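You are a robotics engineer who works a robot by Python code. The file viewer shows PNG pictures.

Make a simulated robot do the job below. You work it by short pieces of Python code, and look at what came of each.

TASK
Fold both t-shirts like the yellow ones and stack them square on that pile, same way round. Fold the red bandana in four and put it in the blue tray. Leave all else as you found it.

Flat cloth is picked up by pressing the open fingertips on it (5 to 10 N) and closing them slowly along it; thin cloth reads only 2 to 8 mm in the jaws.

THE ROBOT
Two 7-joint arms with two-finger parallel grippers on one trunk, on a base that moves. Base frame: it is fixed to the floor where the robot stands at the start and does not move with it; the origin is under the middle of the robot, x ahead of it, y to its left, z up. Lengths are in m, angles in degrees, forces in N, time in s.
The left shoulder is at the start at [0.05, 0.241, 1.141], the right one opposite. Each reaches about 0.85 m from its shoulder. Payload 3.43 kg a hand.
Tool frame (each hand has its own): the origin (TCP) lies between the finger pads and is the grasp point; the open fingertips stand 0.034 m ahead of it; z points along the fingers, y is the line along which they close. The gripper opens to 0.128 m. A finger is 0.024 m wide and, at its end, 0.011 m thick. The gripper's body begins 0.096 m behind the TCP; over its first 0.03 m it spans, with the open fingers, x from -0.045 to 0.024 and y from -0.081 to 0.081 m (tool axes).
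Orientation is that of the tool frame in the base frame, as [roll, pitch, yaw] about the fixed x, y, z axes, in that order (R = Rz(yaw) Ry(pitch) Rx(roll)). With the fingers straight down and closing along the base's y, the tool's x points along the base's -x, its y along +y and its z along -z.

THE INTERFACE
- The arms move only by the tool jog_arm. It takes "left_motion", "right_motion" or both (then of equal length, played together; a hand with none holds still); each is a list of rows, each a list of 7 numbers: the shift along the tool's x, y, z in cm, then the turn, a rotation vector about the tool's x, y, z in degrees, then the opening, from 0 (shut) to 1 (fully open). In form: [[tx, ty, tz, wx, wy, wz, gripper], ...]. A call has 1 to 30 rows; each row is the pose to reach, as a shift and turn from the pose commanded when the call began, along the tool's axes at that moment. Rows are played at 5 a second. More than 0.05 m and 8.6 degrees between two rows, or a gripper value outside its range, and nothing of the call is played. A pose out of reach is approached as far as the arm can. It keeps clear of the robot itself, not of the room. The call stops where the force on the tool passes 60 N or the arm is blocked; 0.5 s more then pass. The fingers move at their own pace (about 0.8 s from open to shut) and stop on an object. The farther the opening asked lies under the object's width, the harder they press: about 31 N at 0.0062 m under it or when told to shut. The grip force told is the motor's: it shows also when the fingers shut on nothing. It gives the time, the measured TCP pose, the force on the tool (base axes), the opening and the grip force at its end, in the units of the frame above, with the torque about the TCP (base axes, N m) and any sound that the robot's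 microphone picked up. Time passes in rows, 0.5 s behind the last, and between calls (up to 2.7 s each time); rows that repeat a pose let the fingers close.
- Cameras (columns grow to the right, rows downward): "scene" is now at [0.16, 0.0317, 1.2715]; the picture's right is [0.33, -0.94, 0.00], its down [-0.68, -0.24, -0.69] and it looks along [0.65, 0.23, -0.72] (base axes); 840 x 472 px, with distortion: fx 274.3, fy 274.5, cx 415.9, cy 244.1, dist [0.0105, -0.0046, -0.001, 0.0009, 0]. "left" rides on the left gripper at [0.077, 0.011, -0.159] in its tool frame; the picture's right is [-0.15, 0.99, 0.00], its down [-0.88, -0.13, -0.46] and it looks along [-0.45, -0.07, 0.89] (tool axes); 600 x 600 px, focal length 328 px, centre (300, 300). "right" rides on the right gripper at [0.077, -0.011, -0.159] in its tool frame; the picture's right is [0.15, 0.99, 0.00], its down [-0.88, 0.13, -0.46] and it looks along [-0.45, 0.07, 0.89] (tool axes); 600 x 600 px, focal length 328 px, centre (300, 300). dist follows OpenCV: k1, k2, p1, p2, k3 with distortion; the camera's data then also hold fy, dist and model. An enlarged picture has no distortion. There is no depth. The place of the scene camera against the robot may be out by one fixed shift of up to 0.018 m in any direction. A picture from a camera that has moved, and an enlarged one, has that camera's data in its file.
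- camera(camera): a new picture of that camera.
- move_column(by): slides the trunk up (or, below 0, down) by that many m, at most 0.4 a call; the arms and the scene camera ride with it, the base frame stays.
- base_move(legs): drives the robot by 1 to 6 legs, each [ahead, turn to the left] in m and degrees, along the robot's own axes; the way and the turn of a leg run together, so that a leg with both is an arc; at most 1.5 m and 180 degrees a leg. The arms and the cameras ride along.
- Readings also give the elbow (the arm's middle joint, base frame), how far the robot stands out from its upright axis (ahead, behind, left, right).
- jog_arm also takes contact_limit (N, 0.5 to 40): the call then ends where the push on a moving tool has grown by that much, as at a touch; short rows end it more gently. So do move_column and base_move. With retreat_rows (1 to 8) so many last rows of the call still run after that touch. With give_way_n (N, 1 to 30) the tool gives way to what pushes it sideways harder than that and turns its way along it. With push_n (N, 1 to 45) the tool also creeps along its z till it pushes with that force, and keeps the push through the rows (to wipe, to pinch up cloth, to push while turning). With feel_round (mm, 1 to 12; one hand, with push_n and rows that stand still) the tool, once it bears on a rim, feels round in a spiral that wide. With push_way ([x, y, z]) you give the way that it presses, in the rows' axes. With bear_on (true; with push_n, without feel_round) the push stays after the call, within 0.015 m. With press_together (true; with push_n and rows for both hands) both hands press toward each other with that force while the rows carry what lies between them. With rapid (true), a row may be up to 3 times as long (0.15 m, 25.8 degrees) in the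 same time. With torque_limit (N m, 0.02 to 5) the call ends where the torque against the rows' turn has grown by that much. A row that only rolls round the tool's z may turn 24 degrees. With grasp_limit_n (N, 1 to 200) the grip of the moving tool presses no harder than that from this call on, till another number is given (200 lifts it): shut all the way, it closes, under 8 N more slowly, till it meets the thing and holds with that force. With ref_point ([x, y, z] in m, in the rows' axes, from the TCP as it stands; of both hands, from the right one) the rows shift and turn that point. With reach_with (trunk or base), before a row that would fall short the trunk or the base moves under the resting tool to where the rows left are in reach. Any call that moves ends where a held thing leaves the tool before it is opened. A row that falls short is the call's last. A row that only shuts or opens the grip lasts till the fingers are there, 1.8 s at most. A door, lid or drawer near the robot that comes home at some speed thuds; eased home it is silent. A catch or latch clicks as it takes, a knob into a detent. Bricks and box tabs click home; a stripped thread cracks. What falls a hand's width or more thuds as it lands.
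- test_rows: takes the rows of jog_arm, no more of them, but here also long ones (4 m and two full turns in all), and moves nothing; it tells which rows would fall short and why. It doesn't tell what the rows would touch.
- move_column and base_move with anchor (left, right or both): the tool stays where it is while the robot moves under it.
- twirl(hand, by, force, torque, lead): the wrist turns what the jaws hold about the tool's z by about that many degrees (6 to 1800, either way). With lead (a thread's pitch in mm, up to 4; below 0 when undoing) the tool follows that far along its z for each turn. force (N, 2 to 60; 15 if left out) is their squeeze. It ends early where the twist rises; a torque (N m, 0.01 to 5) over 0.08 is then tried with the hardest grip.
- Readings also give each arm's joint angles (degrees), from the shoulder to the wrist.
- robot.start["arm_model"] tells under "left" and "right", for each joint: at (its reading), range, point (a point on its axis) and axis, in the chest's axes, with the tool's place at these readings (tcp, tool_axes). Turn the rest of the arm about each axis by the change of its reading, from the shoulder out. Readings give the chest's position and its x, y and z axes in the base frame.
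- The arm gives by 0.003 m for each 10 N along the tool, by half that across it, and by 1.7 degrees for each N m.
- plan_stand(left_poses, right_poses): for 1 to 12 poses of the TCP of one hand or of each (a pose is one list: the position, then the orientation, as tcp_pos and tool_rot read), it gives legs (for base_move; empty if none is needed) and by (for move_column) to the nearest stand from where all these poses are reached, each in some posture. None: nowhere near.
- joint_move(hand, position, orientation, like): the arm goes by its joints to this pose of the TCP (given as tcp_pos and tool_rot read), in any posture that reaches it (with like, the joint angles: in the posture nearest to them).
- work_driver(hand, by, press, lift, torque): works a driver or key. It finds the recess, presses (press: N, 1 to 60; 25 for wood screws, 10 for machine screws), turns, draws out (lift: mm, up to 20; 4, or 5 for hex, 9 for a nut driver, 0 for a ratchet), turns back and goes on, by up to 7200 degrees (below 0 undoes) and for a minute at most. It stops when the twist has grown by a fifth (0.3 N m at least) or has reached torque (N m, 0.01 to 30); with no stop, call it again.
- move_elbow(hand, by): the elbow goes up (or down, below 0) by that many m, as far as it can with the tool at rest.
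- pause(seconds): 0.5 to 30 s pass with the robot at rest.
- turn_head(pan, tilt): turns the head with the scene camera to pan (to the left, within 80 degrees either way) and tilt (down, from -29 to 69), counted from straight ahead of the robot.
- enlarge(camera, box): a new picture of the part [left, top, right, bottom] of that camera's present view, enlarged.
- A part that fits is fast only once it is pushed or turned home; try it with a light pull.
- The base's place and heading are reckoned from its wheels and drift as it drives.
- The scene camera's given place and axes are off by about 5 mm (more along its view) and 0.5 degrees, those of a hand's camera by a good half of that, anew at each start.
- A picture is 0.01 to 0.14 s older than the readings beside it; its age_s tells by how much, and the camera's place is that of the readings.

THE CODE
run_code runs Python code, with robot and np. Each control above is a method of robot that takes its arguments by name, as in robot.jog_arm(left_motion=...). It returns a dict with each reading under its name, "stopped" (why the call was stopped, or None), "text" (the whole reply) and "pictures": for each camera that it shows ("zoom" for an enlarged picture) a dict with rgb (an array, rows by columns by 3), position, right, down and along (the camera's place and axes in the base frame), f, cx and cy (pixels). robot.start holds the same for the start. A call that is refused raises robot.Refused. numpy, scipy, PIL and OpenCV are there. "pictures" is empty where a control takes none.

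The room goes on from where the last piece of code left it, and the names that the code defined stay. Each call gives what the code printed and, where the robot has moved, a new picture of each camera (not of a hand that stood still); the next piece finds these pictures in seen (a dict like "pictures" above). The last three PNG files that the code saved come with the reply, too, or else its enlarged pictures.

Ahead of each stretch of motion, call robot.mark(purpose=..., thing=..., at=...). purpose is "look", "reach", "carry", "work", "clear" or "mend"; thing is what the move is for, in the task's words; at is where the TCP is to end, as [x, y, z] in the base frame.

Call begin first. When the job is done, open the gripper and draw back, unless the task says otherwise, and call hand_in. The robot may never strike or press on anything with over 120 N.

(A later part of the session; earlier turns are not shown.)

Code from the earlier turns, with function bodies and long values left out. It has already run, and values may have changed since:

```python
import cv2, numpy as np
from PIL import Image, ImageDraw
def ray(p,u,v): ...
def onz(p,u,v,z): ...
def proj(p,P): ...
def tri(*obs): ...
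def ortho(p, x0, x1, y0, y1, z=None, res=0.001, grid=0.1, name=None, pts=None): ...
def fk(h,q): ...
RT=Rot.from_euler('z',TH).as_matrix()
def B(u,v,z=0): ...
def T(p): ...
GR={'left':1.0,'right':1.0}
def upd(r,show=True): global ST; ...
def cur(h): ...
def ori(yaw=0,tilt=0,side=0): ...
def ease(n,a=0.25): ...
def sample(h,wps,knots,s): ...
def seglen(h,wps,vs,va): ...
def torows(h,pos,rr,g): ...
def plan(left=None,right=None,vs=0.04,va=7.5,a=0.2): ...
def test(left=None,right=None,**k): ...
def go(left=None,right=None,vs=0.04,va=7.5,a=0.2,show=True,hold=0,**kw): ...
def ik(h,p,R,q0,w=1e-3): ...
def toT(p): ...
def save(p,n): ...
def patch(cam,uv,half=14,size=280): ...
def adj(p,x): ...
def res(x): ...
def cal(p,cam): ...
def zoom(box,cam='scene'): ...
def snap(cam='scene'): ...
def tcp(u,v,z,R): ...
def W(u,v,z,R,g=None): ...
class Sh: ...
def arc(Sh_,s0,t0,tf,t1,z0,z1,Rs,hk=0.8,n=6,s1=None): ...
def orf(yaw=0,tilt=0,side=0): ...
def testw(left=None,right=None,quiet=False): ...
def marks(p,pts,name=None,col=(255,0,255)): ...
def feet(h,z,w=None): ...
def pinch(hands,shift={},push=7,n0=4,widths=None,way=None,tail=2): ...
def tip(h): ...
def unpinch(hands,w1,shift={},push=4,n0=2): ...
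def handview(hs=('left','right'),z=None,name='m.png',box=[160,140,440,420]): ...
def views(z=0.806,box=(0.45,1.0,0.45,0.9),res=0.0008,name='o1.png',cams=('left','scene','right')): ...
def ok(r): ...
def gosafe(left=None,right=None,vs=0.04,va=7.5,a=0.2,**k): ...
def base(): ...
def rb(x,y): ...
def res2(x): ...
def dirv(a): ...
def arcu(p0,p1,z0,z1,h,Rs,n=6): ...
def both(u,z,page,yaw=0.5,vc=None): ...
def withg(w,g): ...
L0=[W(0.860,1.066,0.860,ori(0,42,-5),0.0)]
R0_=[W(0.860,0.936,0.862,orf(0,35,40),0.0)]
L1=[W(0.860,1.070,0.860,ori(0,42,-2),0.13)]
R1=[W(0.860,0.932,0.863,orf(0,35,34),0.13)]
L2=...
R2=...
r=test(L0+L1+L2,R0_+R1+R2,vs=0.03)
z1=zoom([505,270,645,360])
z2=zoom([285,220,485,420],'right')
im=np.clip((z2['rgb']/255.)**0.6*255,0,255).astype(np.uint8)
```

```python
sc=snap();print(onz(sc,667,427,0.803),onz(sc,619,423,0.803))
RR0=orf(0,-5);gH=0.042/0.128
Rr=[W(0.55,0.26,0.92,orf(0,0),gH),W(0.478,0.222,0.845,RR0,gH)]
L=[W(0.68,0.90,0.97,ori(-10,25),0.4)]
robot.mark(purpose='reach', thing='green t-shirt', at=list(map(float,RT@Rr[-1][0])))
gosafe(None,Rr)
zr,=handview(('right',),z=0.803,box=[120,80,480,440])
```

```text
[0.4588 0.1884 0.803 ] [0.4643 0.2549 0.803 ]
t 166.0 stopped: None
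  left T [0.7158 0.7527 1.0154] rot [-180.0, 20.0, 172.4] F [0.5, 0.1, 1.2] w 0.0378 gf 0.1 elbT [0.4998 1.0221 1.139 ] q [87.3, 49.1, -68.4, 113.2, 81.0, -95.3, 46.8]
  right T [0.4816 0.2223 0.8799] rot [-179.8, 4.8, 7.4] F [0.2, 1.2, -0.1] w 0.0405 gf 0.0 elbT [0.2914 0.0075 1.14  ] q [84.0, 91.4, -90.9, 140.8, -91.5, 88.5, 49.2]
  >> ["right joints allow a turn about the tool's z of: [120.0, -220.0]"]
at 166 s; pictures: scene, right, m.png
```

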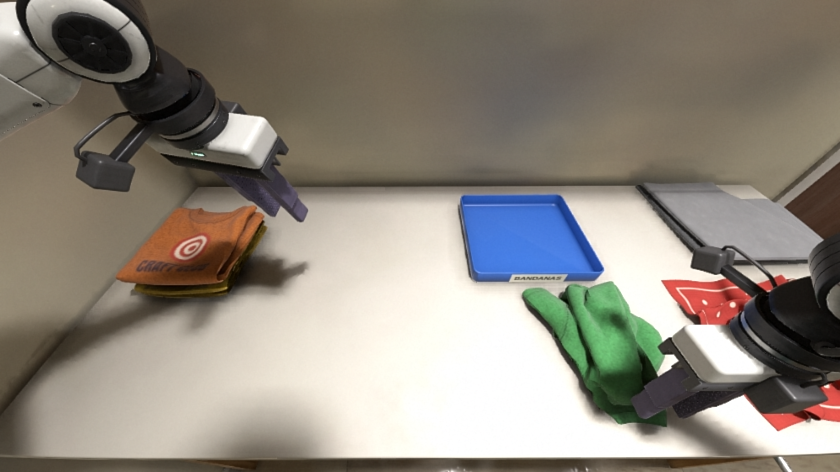

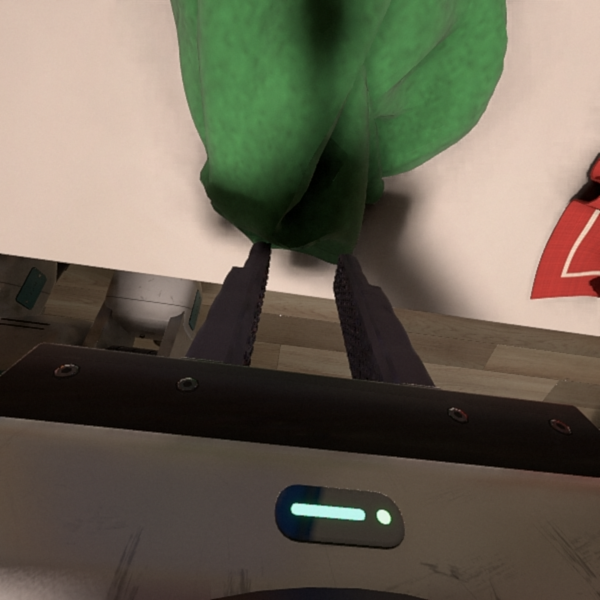

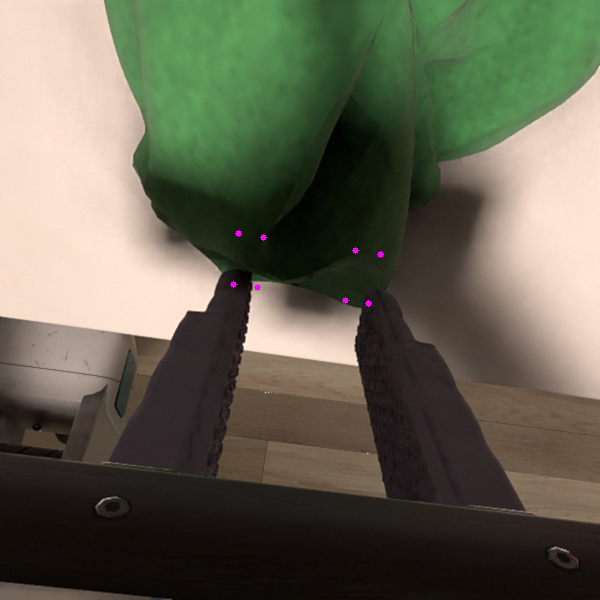

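```python
zs=zoom([570,350,700,440]);im=np.clip((zs['rgb']/255.)**0.7*255,0,255).astype(np.uint8);Image.fromarray(im).save('z1.png')
zr=zoom([220,150,400,330],'right');im=np.clip((zr['rgb']/255.)**0.5*255,0,255).astype(np.uint8);Image.fromarray(im).save('z2.png')
```

```text
at 166 s; pictures: z1.png, z2.png
```

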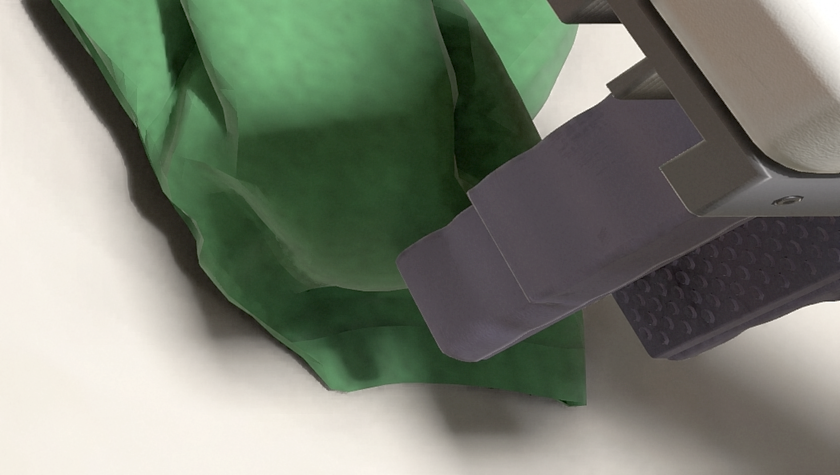

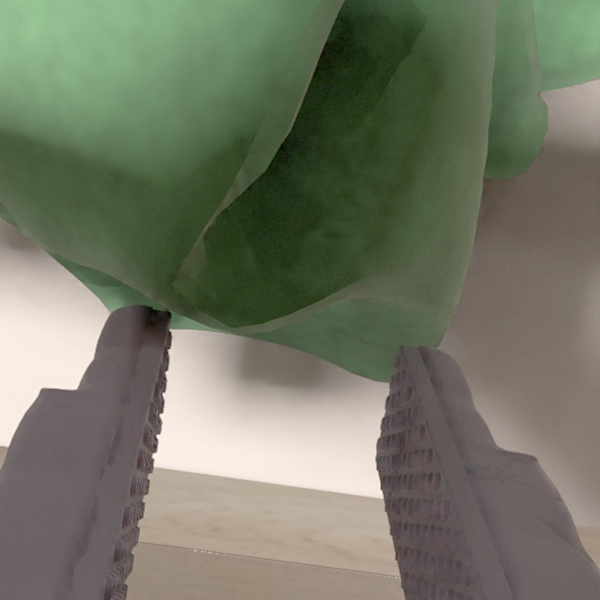

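```python
RR0=orf(0,-3)
gosafe(None,[W(0.472,0.219,0.83,RR0),W(0.473,0.219,0.806,RR0)],vs=0.015,show=False)
pinch(['right'],{},push=7,tail=3)
zs=zoom([570,350,700,440]);im=np.clip((zs['rgb']/255.)**0.7*255,0,255).astype(np.uint8);Image.fromarray(im).save('z1.png')
```

```text
t 171.2 stopped: None
  left T [0.7155 0.7529 1.0154] rot [-180.0, 20.0, 172.4] F [0.4, -0.1, 0.8] w 0.0378 gf 0.1 elbT [0.4998 1.0221 1.139 ] q [87.2, 49.1, -68.4, 113.2, 81.0, -95.3, 46.8]
  right T [0.4745 0.2187 0.8374] rot [179.4, 2.8, 7.1] F [2.1, -2.7, 6.9] w 0.0023 gf 30.9 elbT [0.2853 0.0073 1.139 ] q [77.3, 92.5, -95.7, 141.8, -102.5, 80.5, 50.4]
  >> ['left_mean force: [-0.02, -0.08, 0.98]', 'right_mean force: [1.19, -1.49, 6.17]', "right joints allow a turn about the tool's z of: [120.0, -220.0]"]
at 171 s; pictures: scene, right, z1.png
```

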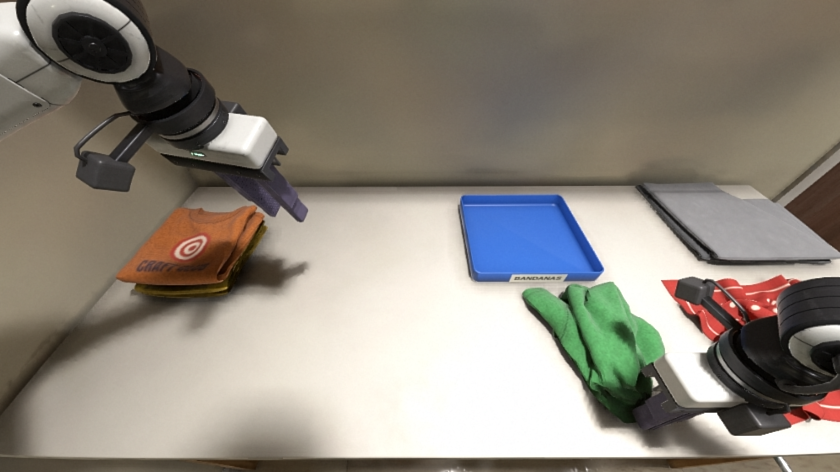

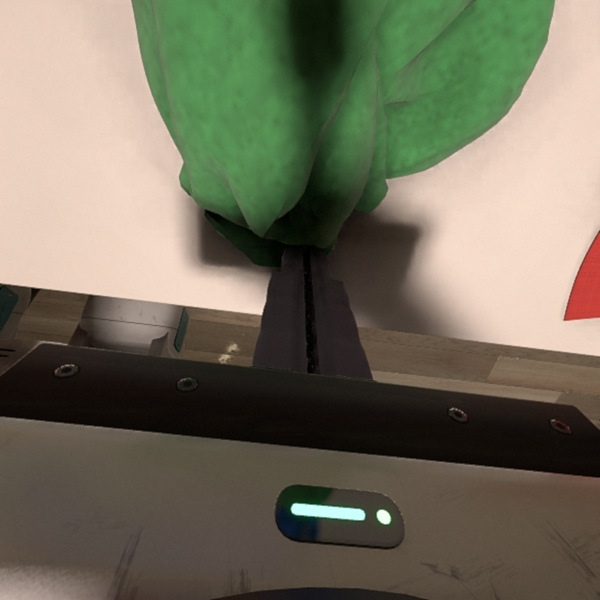

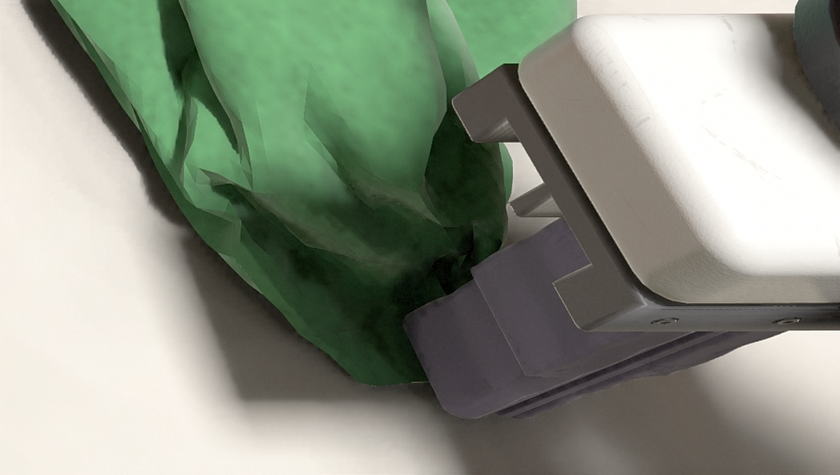

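```python
Rr=[W(0.52,0.24,0.90,orf(0,0,5)),W(0.60,0.33,1.08,orf(0,10,20)),W(0.70,0.50,1.28,orf(0,25,40)),W(0.74,0.58,1.36,orf(0,30,50))]
L=[W(0.715,0.78,0.99,ori(-15,20),0.35),W(0.70,0.83,1.0,ori(-20,25),0.35),W(0.68,0.88,1.02,ori(-25,30),0.35),W(0.67,0.90,1.03,ori(-30,35),0.35)]
robot.mark(purpose='work', thing='green t-shirt', at=list(map(float,RT@Rr[-1][0])))
gosafe(L,Rr,vs=0.036)
upd(robot.turn_head(pan=0,tilt=26),False)
z1=zoom([200,30,620,470]);save(z1,'z1.png')
```

```text
t 176.2 stopped: None
  left T [0.6532 0.909  1.065 ] rot [-179.9, 35.1, 157.4] F [2.5, 2.1, -0.2] w 0.046 gf 0.1 elbT [0.2884 1.1101 1.153 ] q [81.2, 92.5, -57.5, 122.1, 102.2, -74.7, 2.2]
  right T [0.7251 0.5535 1.38  ] rot [-125.5, -18.3, -16.2] F [-0.7, 3.0, -0.2] w 0.0023 gf 30.7 elbT [0.5154 0.1952 1.305 ] q [123.0, 26.4, -65.3, 78.1, -74.7, 76.1, 79.9]
  >> ["left joints allow a turn about the tool's z of: [170.0, -170.0]", "right joints allow a turn about the tool's z of: [90.0, -250.0]"]
at 178 s; pictures: scene, right, left, z1.png
```

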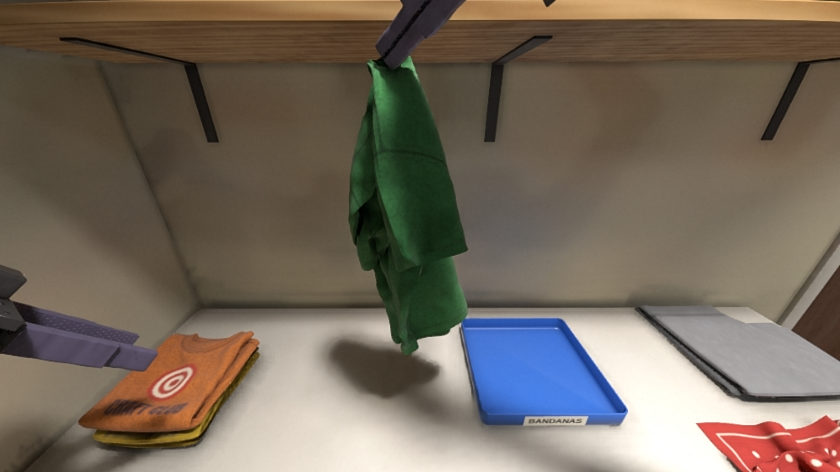

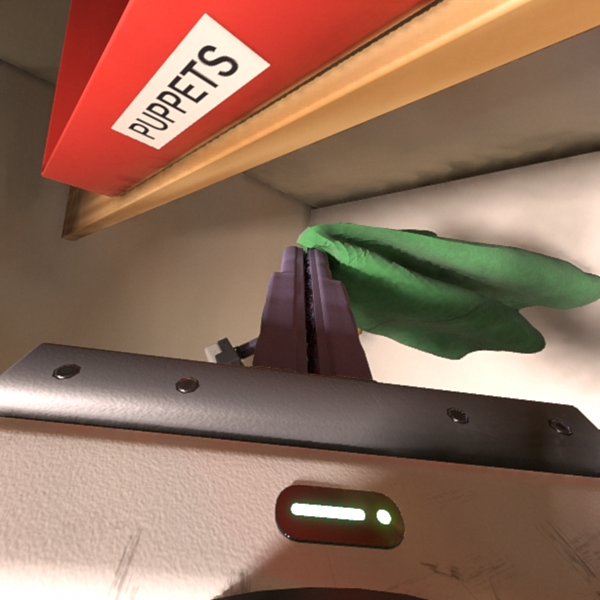

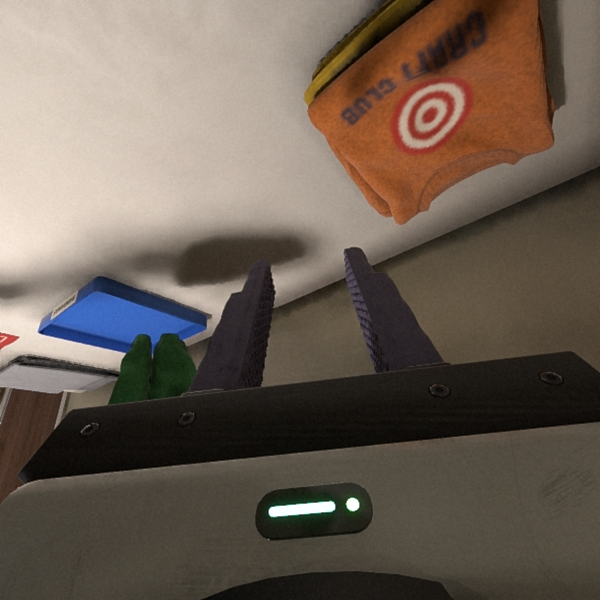

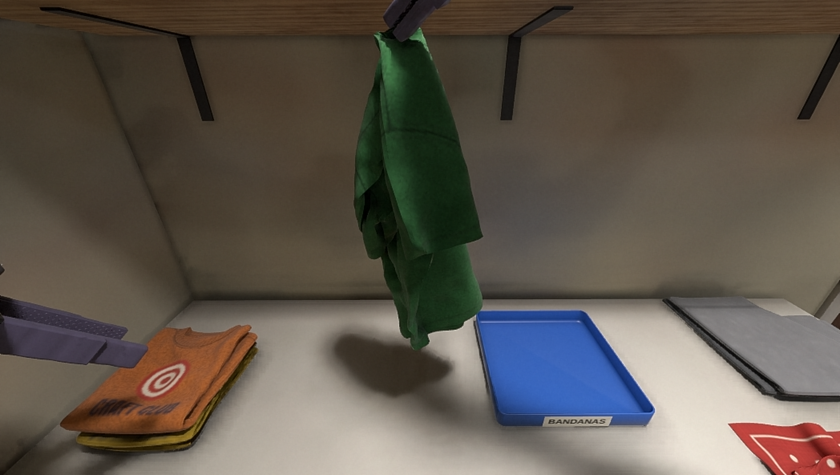

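```python
sc=snap();sr_=snap('right')
def gam(p,g=0.55): return np.clip((p['rgb']/255.)**g*255,0,255).astype(np.uint8)
zA=zoom([290,45,530,215]);zB=zoom([290,195,530,365])
Image.fromarray(np.vstack([gam(zA),gam(zB)])).save('z1.png')
zr=zoom([280,140,600,460],'right');Image.fromarray(gam(zr,0.8)).save('z2.png')
# shelf front lower edge: a line along v seen by both cameras
def planeof(p,a,b):
    o,d1=ray(p,*a);_,d2=ray(p,*b);n=np.cross(d1,d2);return o,n/np.linalg.norm(n)
o1,n1=planeof(sc,(100,19),(740,22));o2,n2=planeof(sr_,(75,240),(600,27))
print('shelf edge u,z',np.linalg.solve([[n1[0],n1[2]],[n2[0],n2[2]]],[n1@o1-n1[1]*0.56,n2@o2-n2[1]*0.56]),sr_['position'],sc['position'])
o,d=ray(sc,420,62);print('shelf at wall',o+d*(1.05-o[0])/d[0])
```

```text
shelf edge u,z [0.7898 1.404 ] [0.7116 0.4262 1.5012] [0.405  0.5505 1.3113]
shelf at wall [1.05   0.5359 1.4015]
at 179 s; pictures: z1.png, z2.png
```

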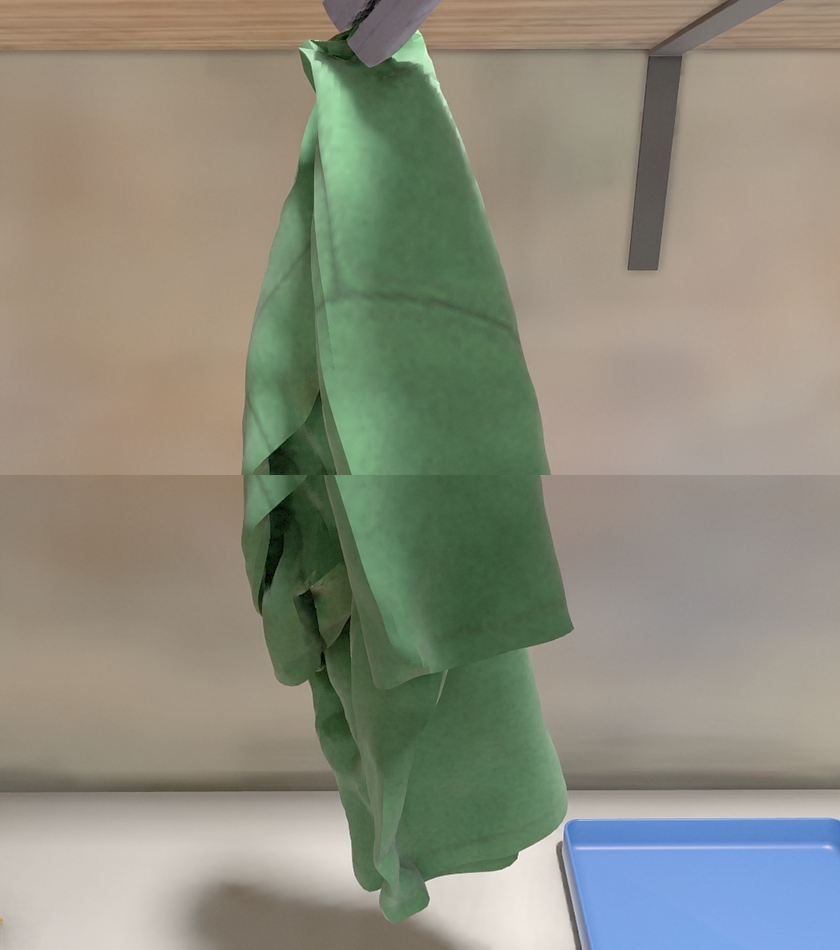

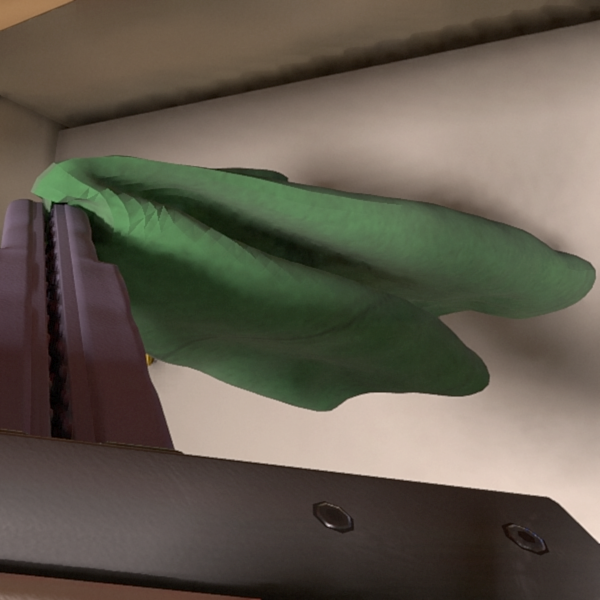

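```python
Rr=[W(0.69,0.56,1.345,orf(0,25,50))]
L=[W(0.69,0.77,1.18,ori(-85,68),0.45)]
robot.mark(purpose='reach', thing='green t-shirt', at=list(map(float,RT@L[-1][0])))
gosafe(L,Rr)
zA=zoom([270,20,550,220]);zB=zoom([270,200,550,400])
Image.fromarray(np.vstack([gam(zA),gam(zB)])).save('z1.png')
zl=snap('left');Image.fromarray(gam(zl,0.55)).save('z2.png')
```

```text
t 181.4 stopped: None
  left T [0.6871 0.8018 1.2038] rot [-179.5, 67.9, 103.0] F [2.0, 2.2, -1.1] w 0.056 gf 0.1 elbT [0.4156 1.0805 1.141 ] q [84.5, 67.7, -54.0, 87.3, 145.2, -83.1, -52.6]
  right T [0.6757 0.5374 1.3688] rot [-127.4, -15.9, -12.5] F [0.7, 3.2, -2.8] w 0.0023 gf 31.1 elbT [0.503  0.1696 1.299 ] q [123.2, 31.8, -63.1, 86.3, -69.2, 78.9, 83.0]
  >> ["left joints allow a turn about the tool's z of: [130.0, -230.0]", "right joints allow a turn about the tool's z of: [90.0, -250.0]"]
at 182 s; pictures: scene, right, left, z1.png, z2.png
```

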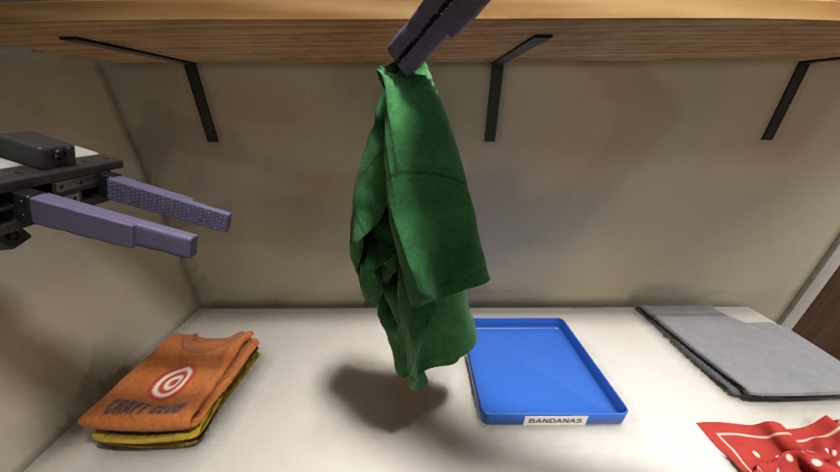

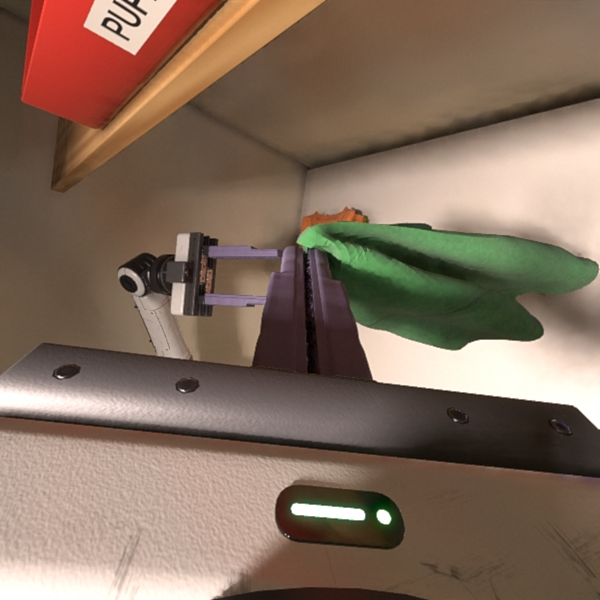

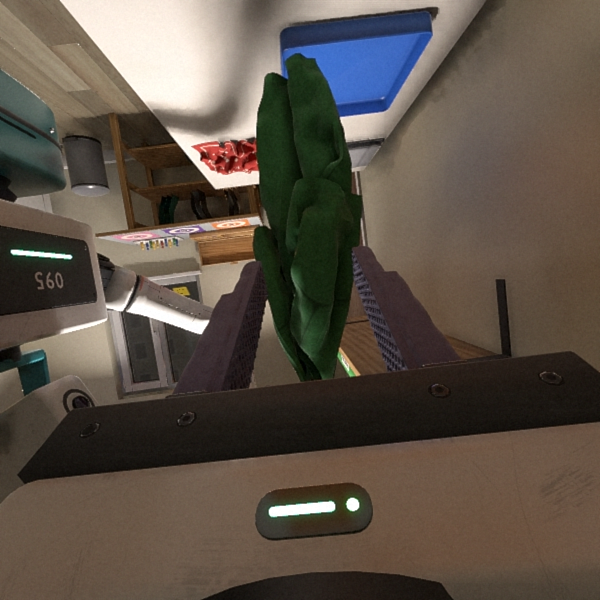

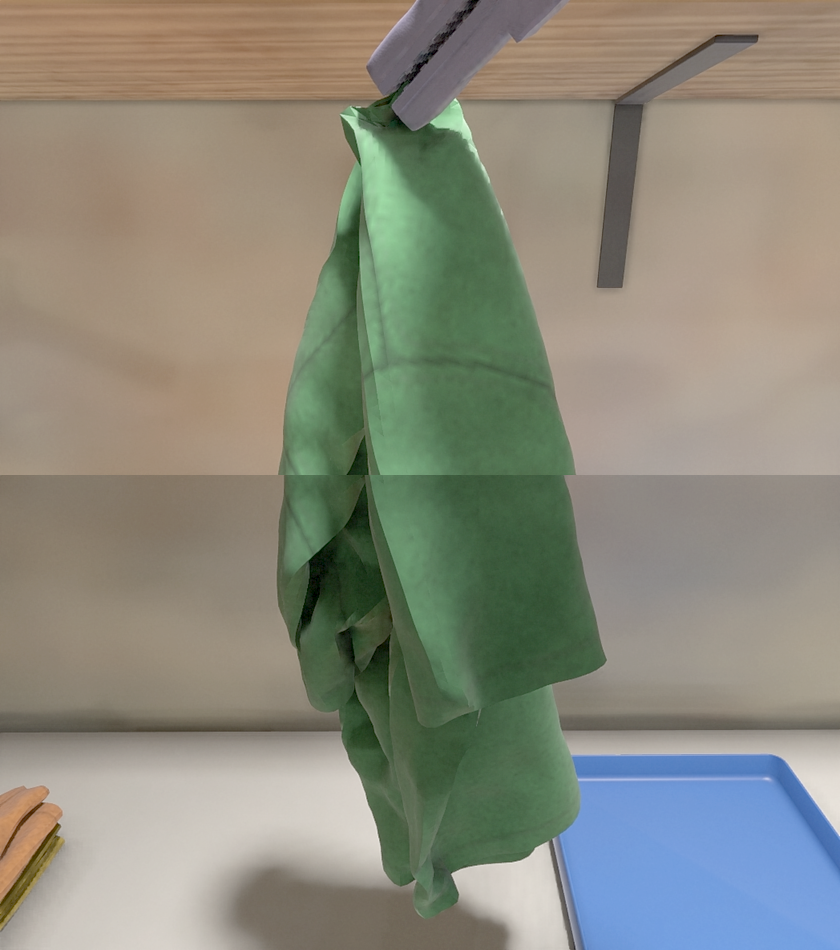

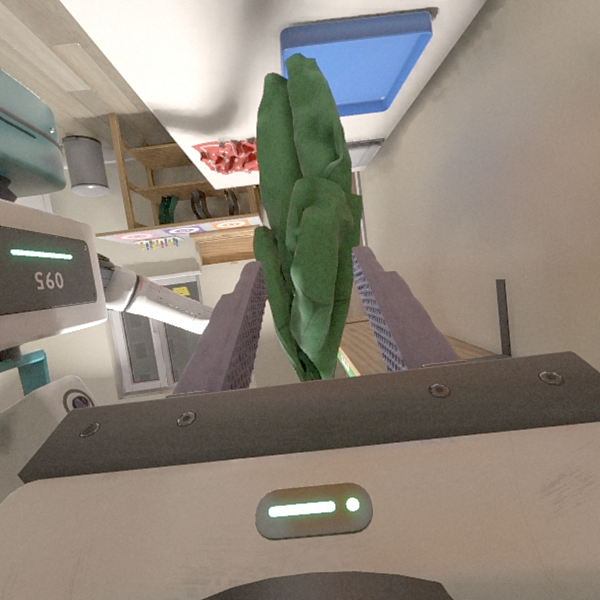

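```python
def enh(p,g=0.6,lo=1,hi=99.5):
    a=p['rgb'].astype(float);m=(a[...,1]>a[...,0]*1.15)&(a[...,1]>a[...,2]*1.15)
    v=a[...,1];l,h=np.percentile(v[m],[lo,hi]) if m.any() else (0,255)
    o=np.clip((v-l)/(h-l),0,1)**g*255
    out=gam(p,0.6).copy();out[m]=np.stack([o[m]*0.75,o[m],o[m]*0.75],-1).astype(np.uint8);return out
zl1=zoom([200,165,420,385],'left');zl2=zoom([200,30,420,250],'left')
Image.fromarray(np.hstack([enh(zl1)[::-1,::-1],enh(zl2)[::-1,::-1]])).save('z2.png')
zA=zoom([310,100,460,220]);zB=zoom([310,205,460,325])
Image.fromarray(np.vstack([enh(zA),enh(zB)])).save('z1.png');print(zA['rgb'].shape)
```

```text
(475, 840, 3)
at 182 s; pictures: z2.png, z1.png
```

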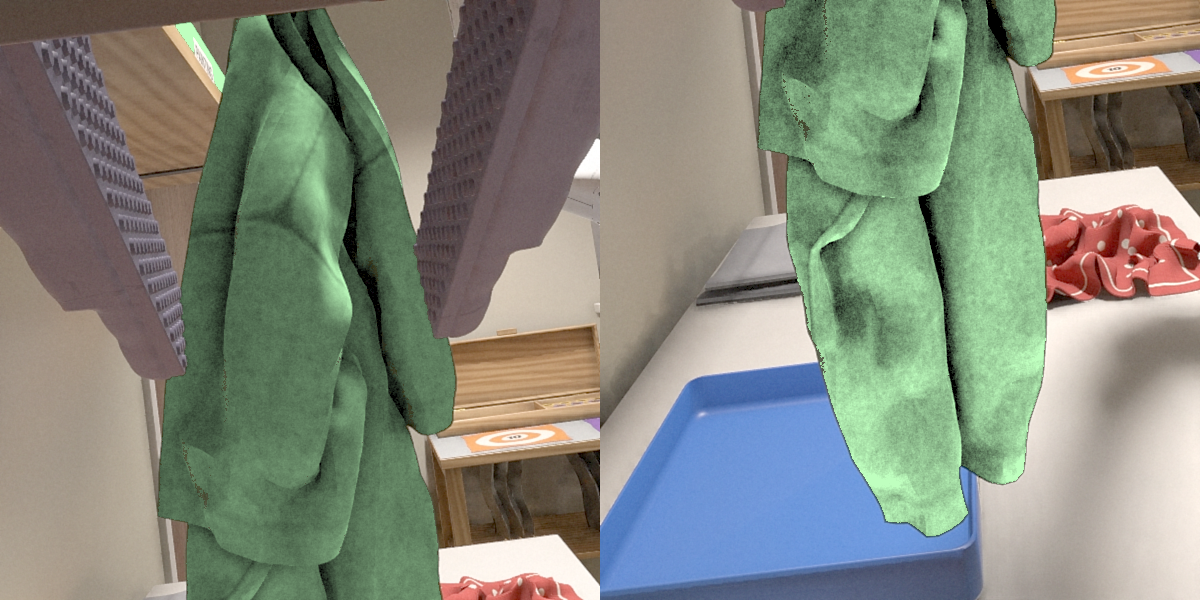

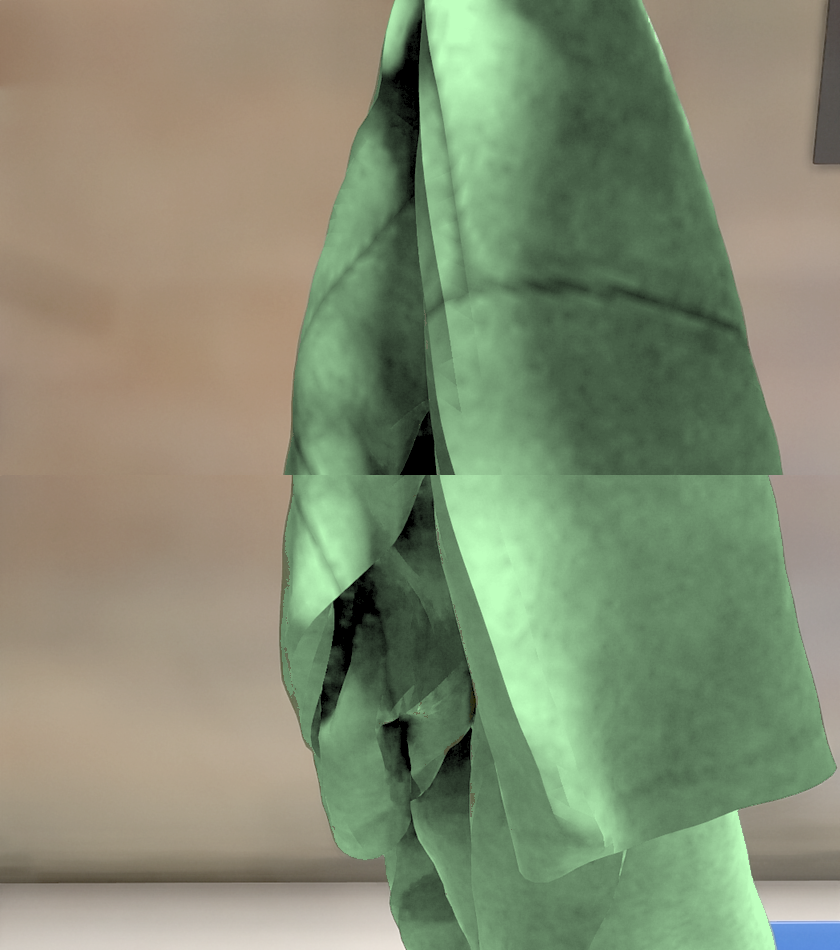

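```python
def rot(u,v): return (599-u,599-v)
print('T left',tri((zA,293,440),(zl1,*rot(287,210))))
print('cuff bottom',tri((zB,358,384),(zl1,*rot(325,563))))
print('upper lobe end',tri((zB,318,275),(zl1,*rot(300,497))))
print('R cuff corner',tri((zB,535,407),(zl1,*rot(430,434))))
print('T right',tri((zA,466,295),(zl1,*rot(385,150))))
print('bottom',tri((snap(),417,390),(zl2,*rot(330,535))))
for uv in [(215,550),(270,560),(345,555),(350,480),(200,450)]:
    o,d=ray(zl1,*rot(*uv));print(uv,o+d*(0.60-o[1])/d[1])
print(tip('right'))
```

```text
T left (array([0.6963, 0.6179, 1.2216]), [0.008883901215387159, 0.008883901215387163])
cuff bottom (array([0.7019, 0.6092, 1.086 ]), [0.0016330098912538966, 0.0016330098912539326])
upper lobe end (array([0.7097, 0.6217, 1.1191]), [0.0024830120494659393, 0.0024830120494661627])
R cuff corner (array([0.6479, 0.5498, 1.1207]), [0.0031932014379059005, 0.003193201437905897])
T right (array([0.6534, 0.5651, 1.2591]), [0.0015594839803446216, 0.00155948398034468])
bottom (array([0.717 , 0.5432, 0.9083]), [0.011485630900397538, 0.011485630900397701])
(215, 550) [0.7481 0.6    1.0957]
(270, 560) [0.7259 0.6    1.0888]
(345, 555) [0.6949 0.6    1.0869]
(350, 480) [0.6887 0.6    1.1168]
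(200, 450) [0.7493 0.6    1.137 ]
[0.6903 0.5609 1.3457]
at 182 s; pictures: none, as the robot has not moved
```

```python
def WT(u,v,z,R,g=None): return (np.array([u,v,z])-0.034*R[:,2],R,g)
RL0=ori(-90,65)
gosafe([WT(0.715,0.68,1.14,RL0,0.62),WT(0.718,0.635,1.12,RL0,0.62)],vs=0.03)
zl1=zoom([150,100,450,400],'left');zB=zoom([290,205,470,345])
Image.fromarray(enh(zl1)[::-1,::-1]).save('z2.png');Image.fromarray(enh(zB)).save('z1.png')
```

```text
t 184.5 stopped: None
  left T [0.7182 0.6663 1.1345] rot [179.5, 65.3, 96.9] F [2.8, 2.3, 0.8] w 0.079 gf 0.1 elbT [0.4852 1.0341 1.12  ] q [81.2, 52.2, -60.5, 91.9, 135.2, -69.5, -51.7]
  right T [0.675  0.5372 1.3683] rot [-127.4, -15.8, -12.5] F [1.9, 3.1, -1.0] w 0.0023 gf 30.6 elbT [0.5029 0.1686 1.298 ] q [123.2, 31.9, -63.1, 86.5, -69.2, 78.8, 83.1]
  >> ["left joints allow a turn about the tool's z of: [130.0, -240.0]"]
at 185 s; pictures: scene, left, z2.png, z1.png
```

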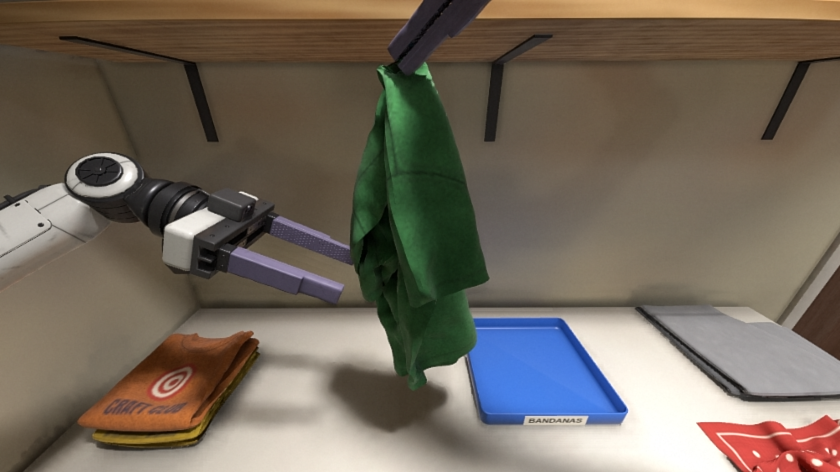

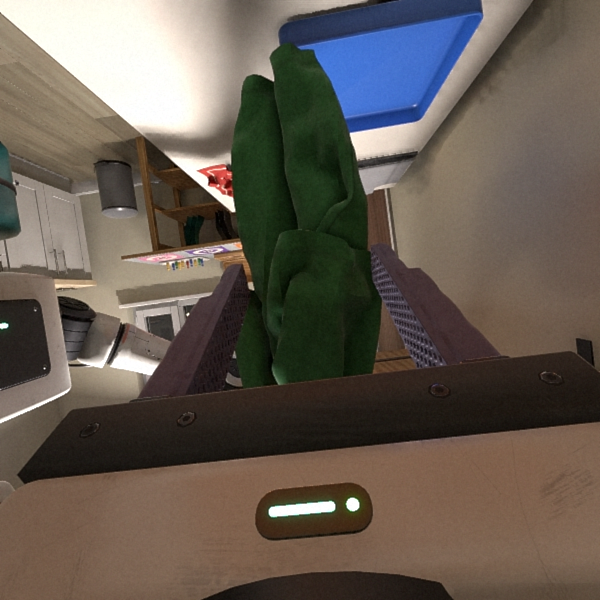

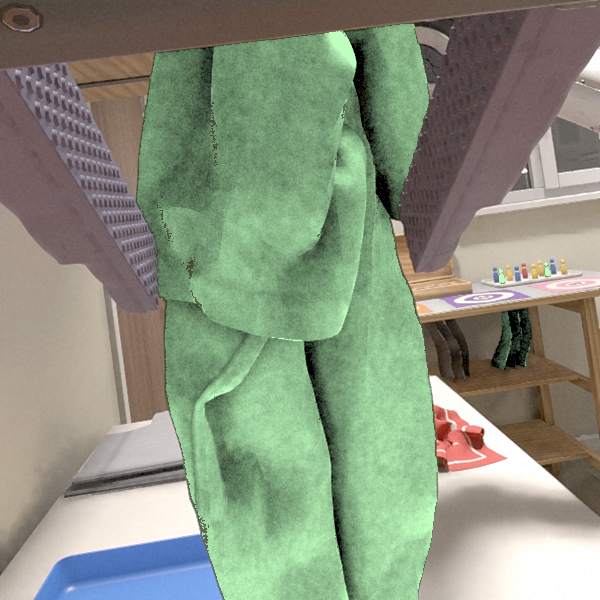

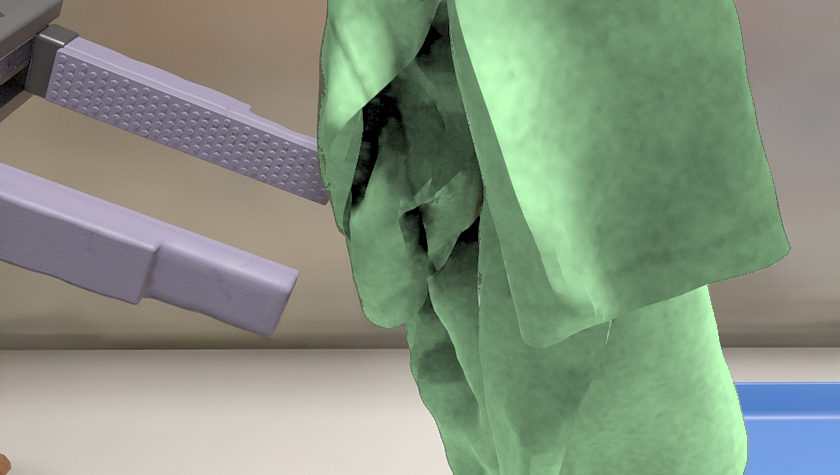

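```python
gosafe([WT(0.714,0.590,1.099,RL0,0.6)],vs=0.02,show=False)
def close(hands,gs=(0.4,0.25,0.12,0,0,0)):
    r=robot.jog_arm(**{h+'_motion':[[0]*6+[min(g,GR[h])] for g in gs] for h in hands})
    for h in hands: GR[h]=0.0
    return upd(r)
close(['left'])
zl1=zoom([150,100,450,400],'left');zB=zoom([290,205,470,345])
Image.fromarray(enh(zl1)[::-1,::-1]).save('z2.png');Image.fromarray(enh(zB)).save('z1.png')
```

```text
t 193.3 stopped: None
  left T [0.7137 0.6208 1.1134] rot [179.7, 65.0, 96.9] F [2.9, 2.4, 0.4] w 0.0055 gf 4.0 elbT [0.4996 1.0202 1.114 ] q [79.7, 48.6, -63.0, 95.7, 131.2, -62.8, -48.9]
  right T [0.675  0.5372 1.3683] rot [-127.4, -15.8, -12.5] F [1.0, 2.8, -0.4] w 0.0023 gf 31.4 elbT [0.5038 0.1675 1.3   ] q [123.0, 32.1, -63.2, 87.0, -69.3, 78.6, 83.3]
  >> ['left_mean force: [2.87, 2.55, 0.34]', 'right_mean force: [0.12, 2.9, -0.72]', "left joints allow a turn about the tool's z of: [130.0, -240.0]"]
at 193 s; pictures: scene, left, z2.png, z1.png
```

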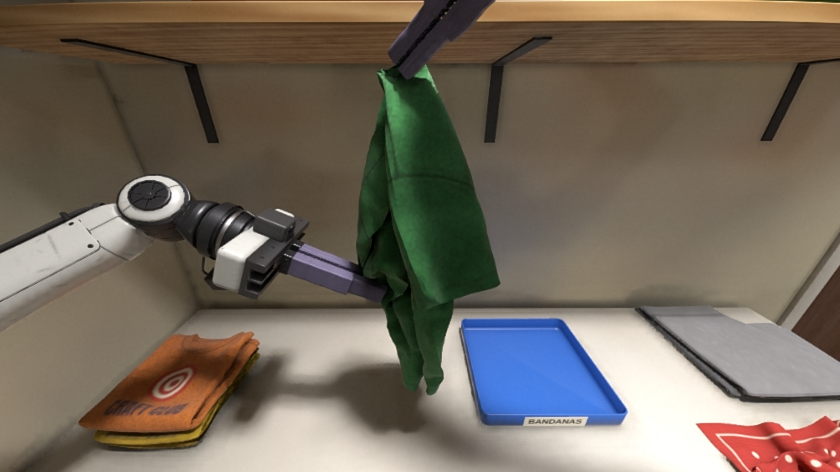

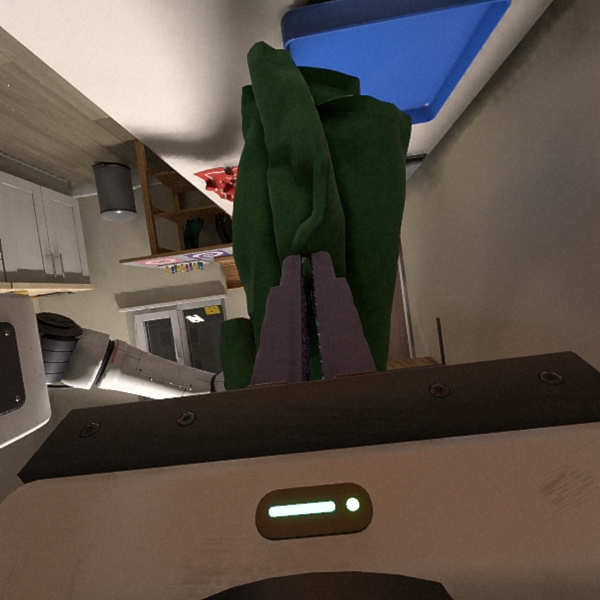

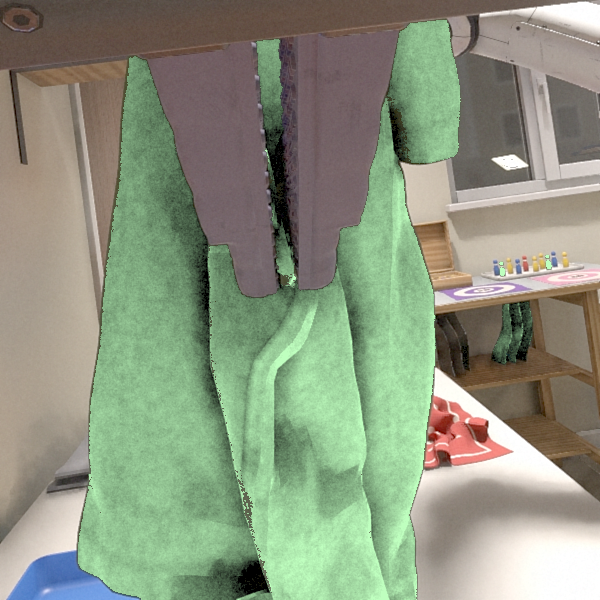

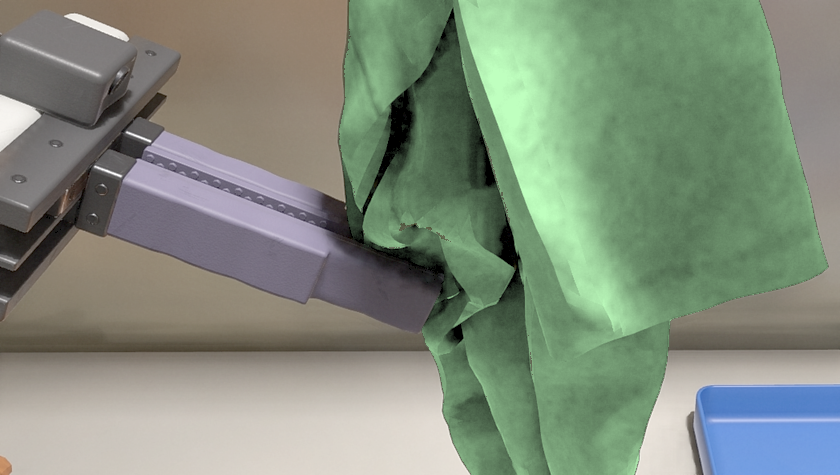

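```python
L=[WT(0.70,0.665,1.115,ori(-88,66)),WT(0.68,0.745,1.20,ori(-82,68)),WT(0.67,0.78,1.30,ori(-75,68))]
Rr=[WT(0.685,0.55,1.335,orf(0,25,50)),WT(0.675,0.535,1.32,orf(0,27,48)),WT(0.67,0.525,1.305,orf(0,28,46))]
robot.mark(purpose='work', thing='green t-shirt', at=list(map(float,RT@L[-1][0])))
gosafe(L,Rr,vs=0.025)
zA=zoom([130,40,560,450]);Image.fromarray(gam(zA,0.65)).save('z1.png')
```

```text
t 196.5 stopped: None
  left T [0.6614 0.8087 1.3132] rot [179.9, 67.7, 112.4] F [2.4, 0.6, -1.7] w 0.0055 gf 3.8 elbT [0.4154 1.0785 1.177 ] q [99.0, 66.8, -49.7, 87.4, 139.2, -84.6, -31.4]
  right T [0.6541 0.5038 1.3258] rot [-130.5, -18.8, -13.2] F [0.9, 5.1, -1.4] w 0.0023 gf 30.8 elbT [0.4867 0.1294 1.279 ] q [121.1, 40.5, -63.2, 100.1, -70.4, 78.8, 86.1]
  >> ["left joints allow a turn about the tool's z of: [150.0, -210.0]", "right joints allow a turn about the tool's z of: [90.0, -260.0]"]
at 197 s; pictures: scene, right, left, z1.png
```

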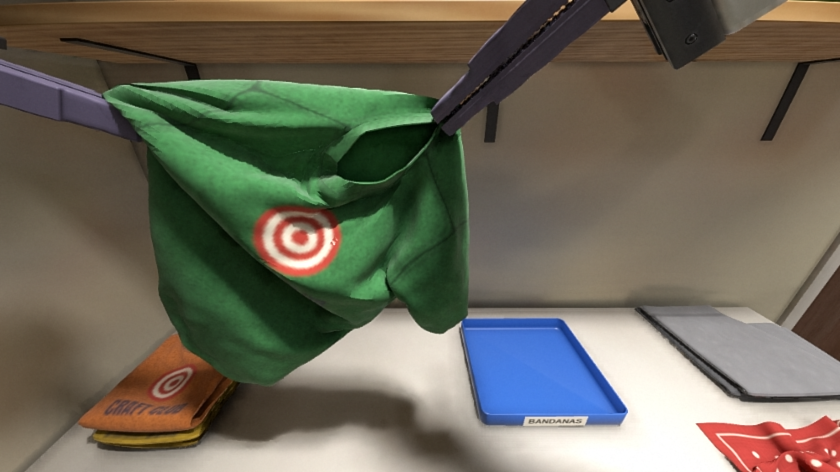

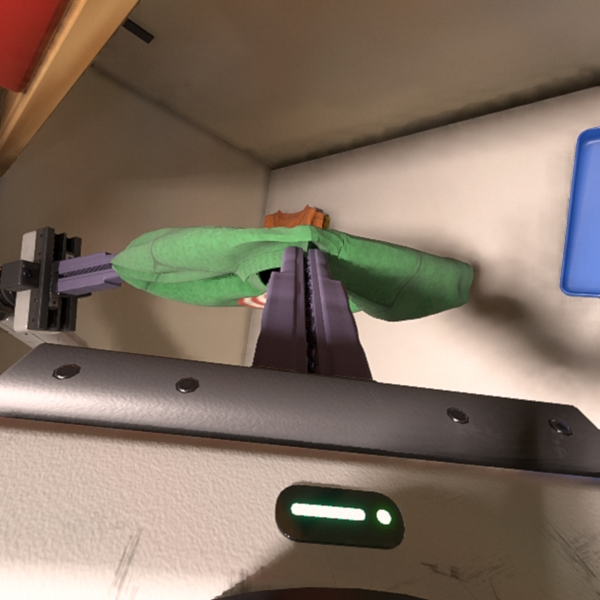

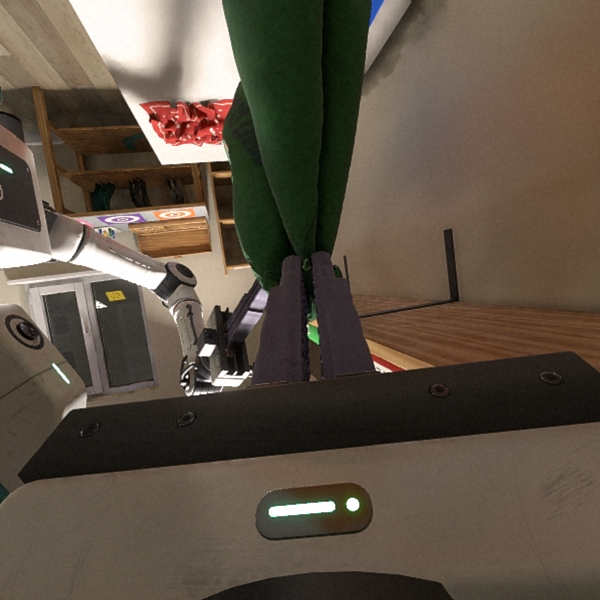

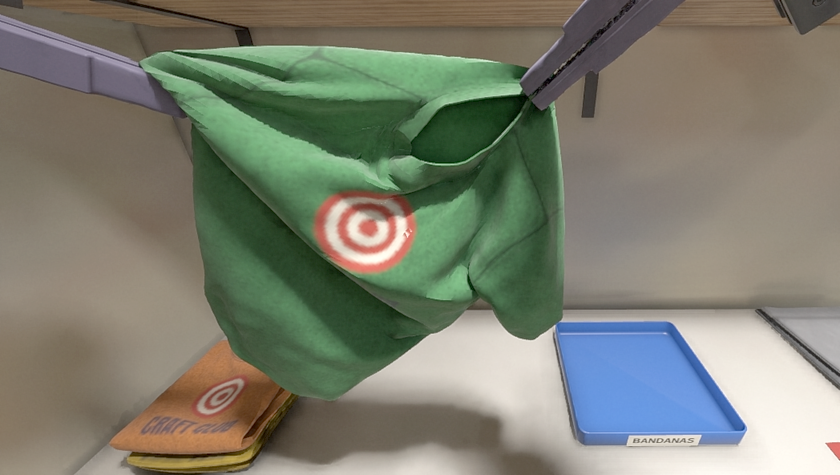

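```python
zA=zoom([85,65,345,212]);zB=zoom([120,200,450,390])
Image.fromarray(np.vstack([enh(zA),enh(zB)])).save('z1.png')
zr=zoom([90,170,330,410],'right');zl=zoom([140,0,440,300],'left')
Image.fromarray(np.hstack([enh(zr,1.0),enh(zl)[::-1,::-1]])).save('z2.png')
```

```text
at 198 s; pictures: z1.png, z2.png
```

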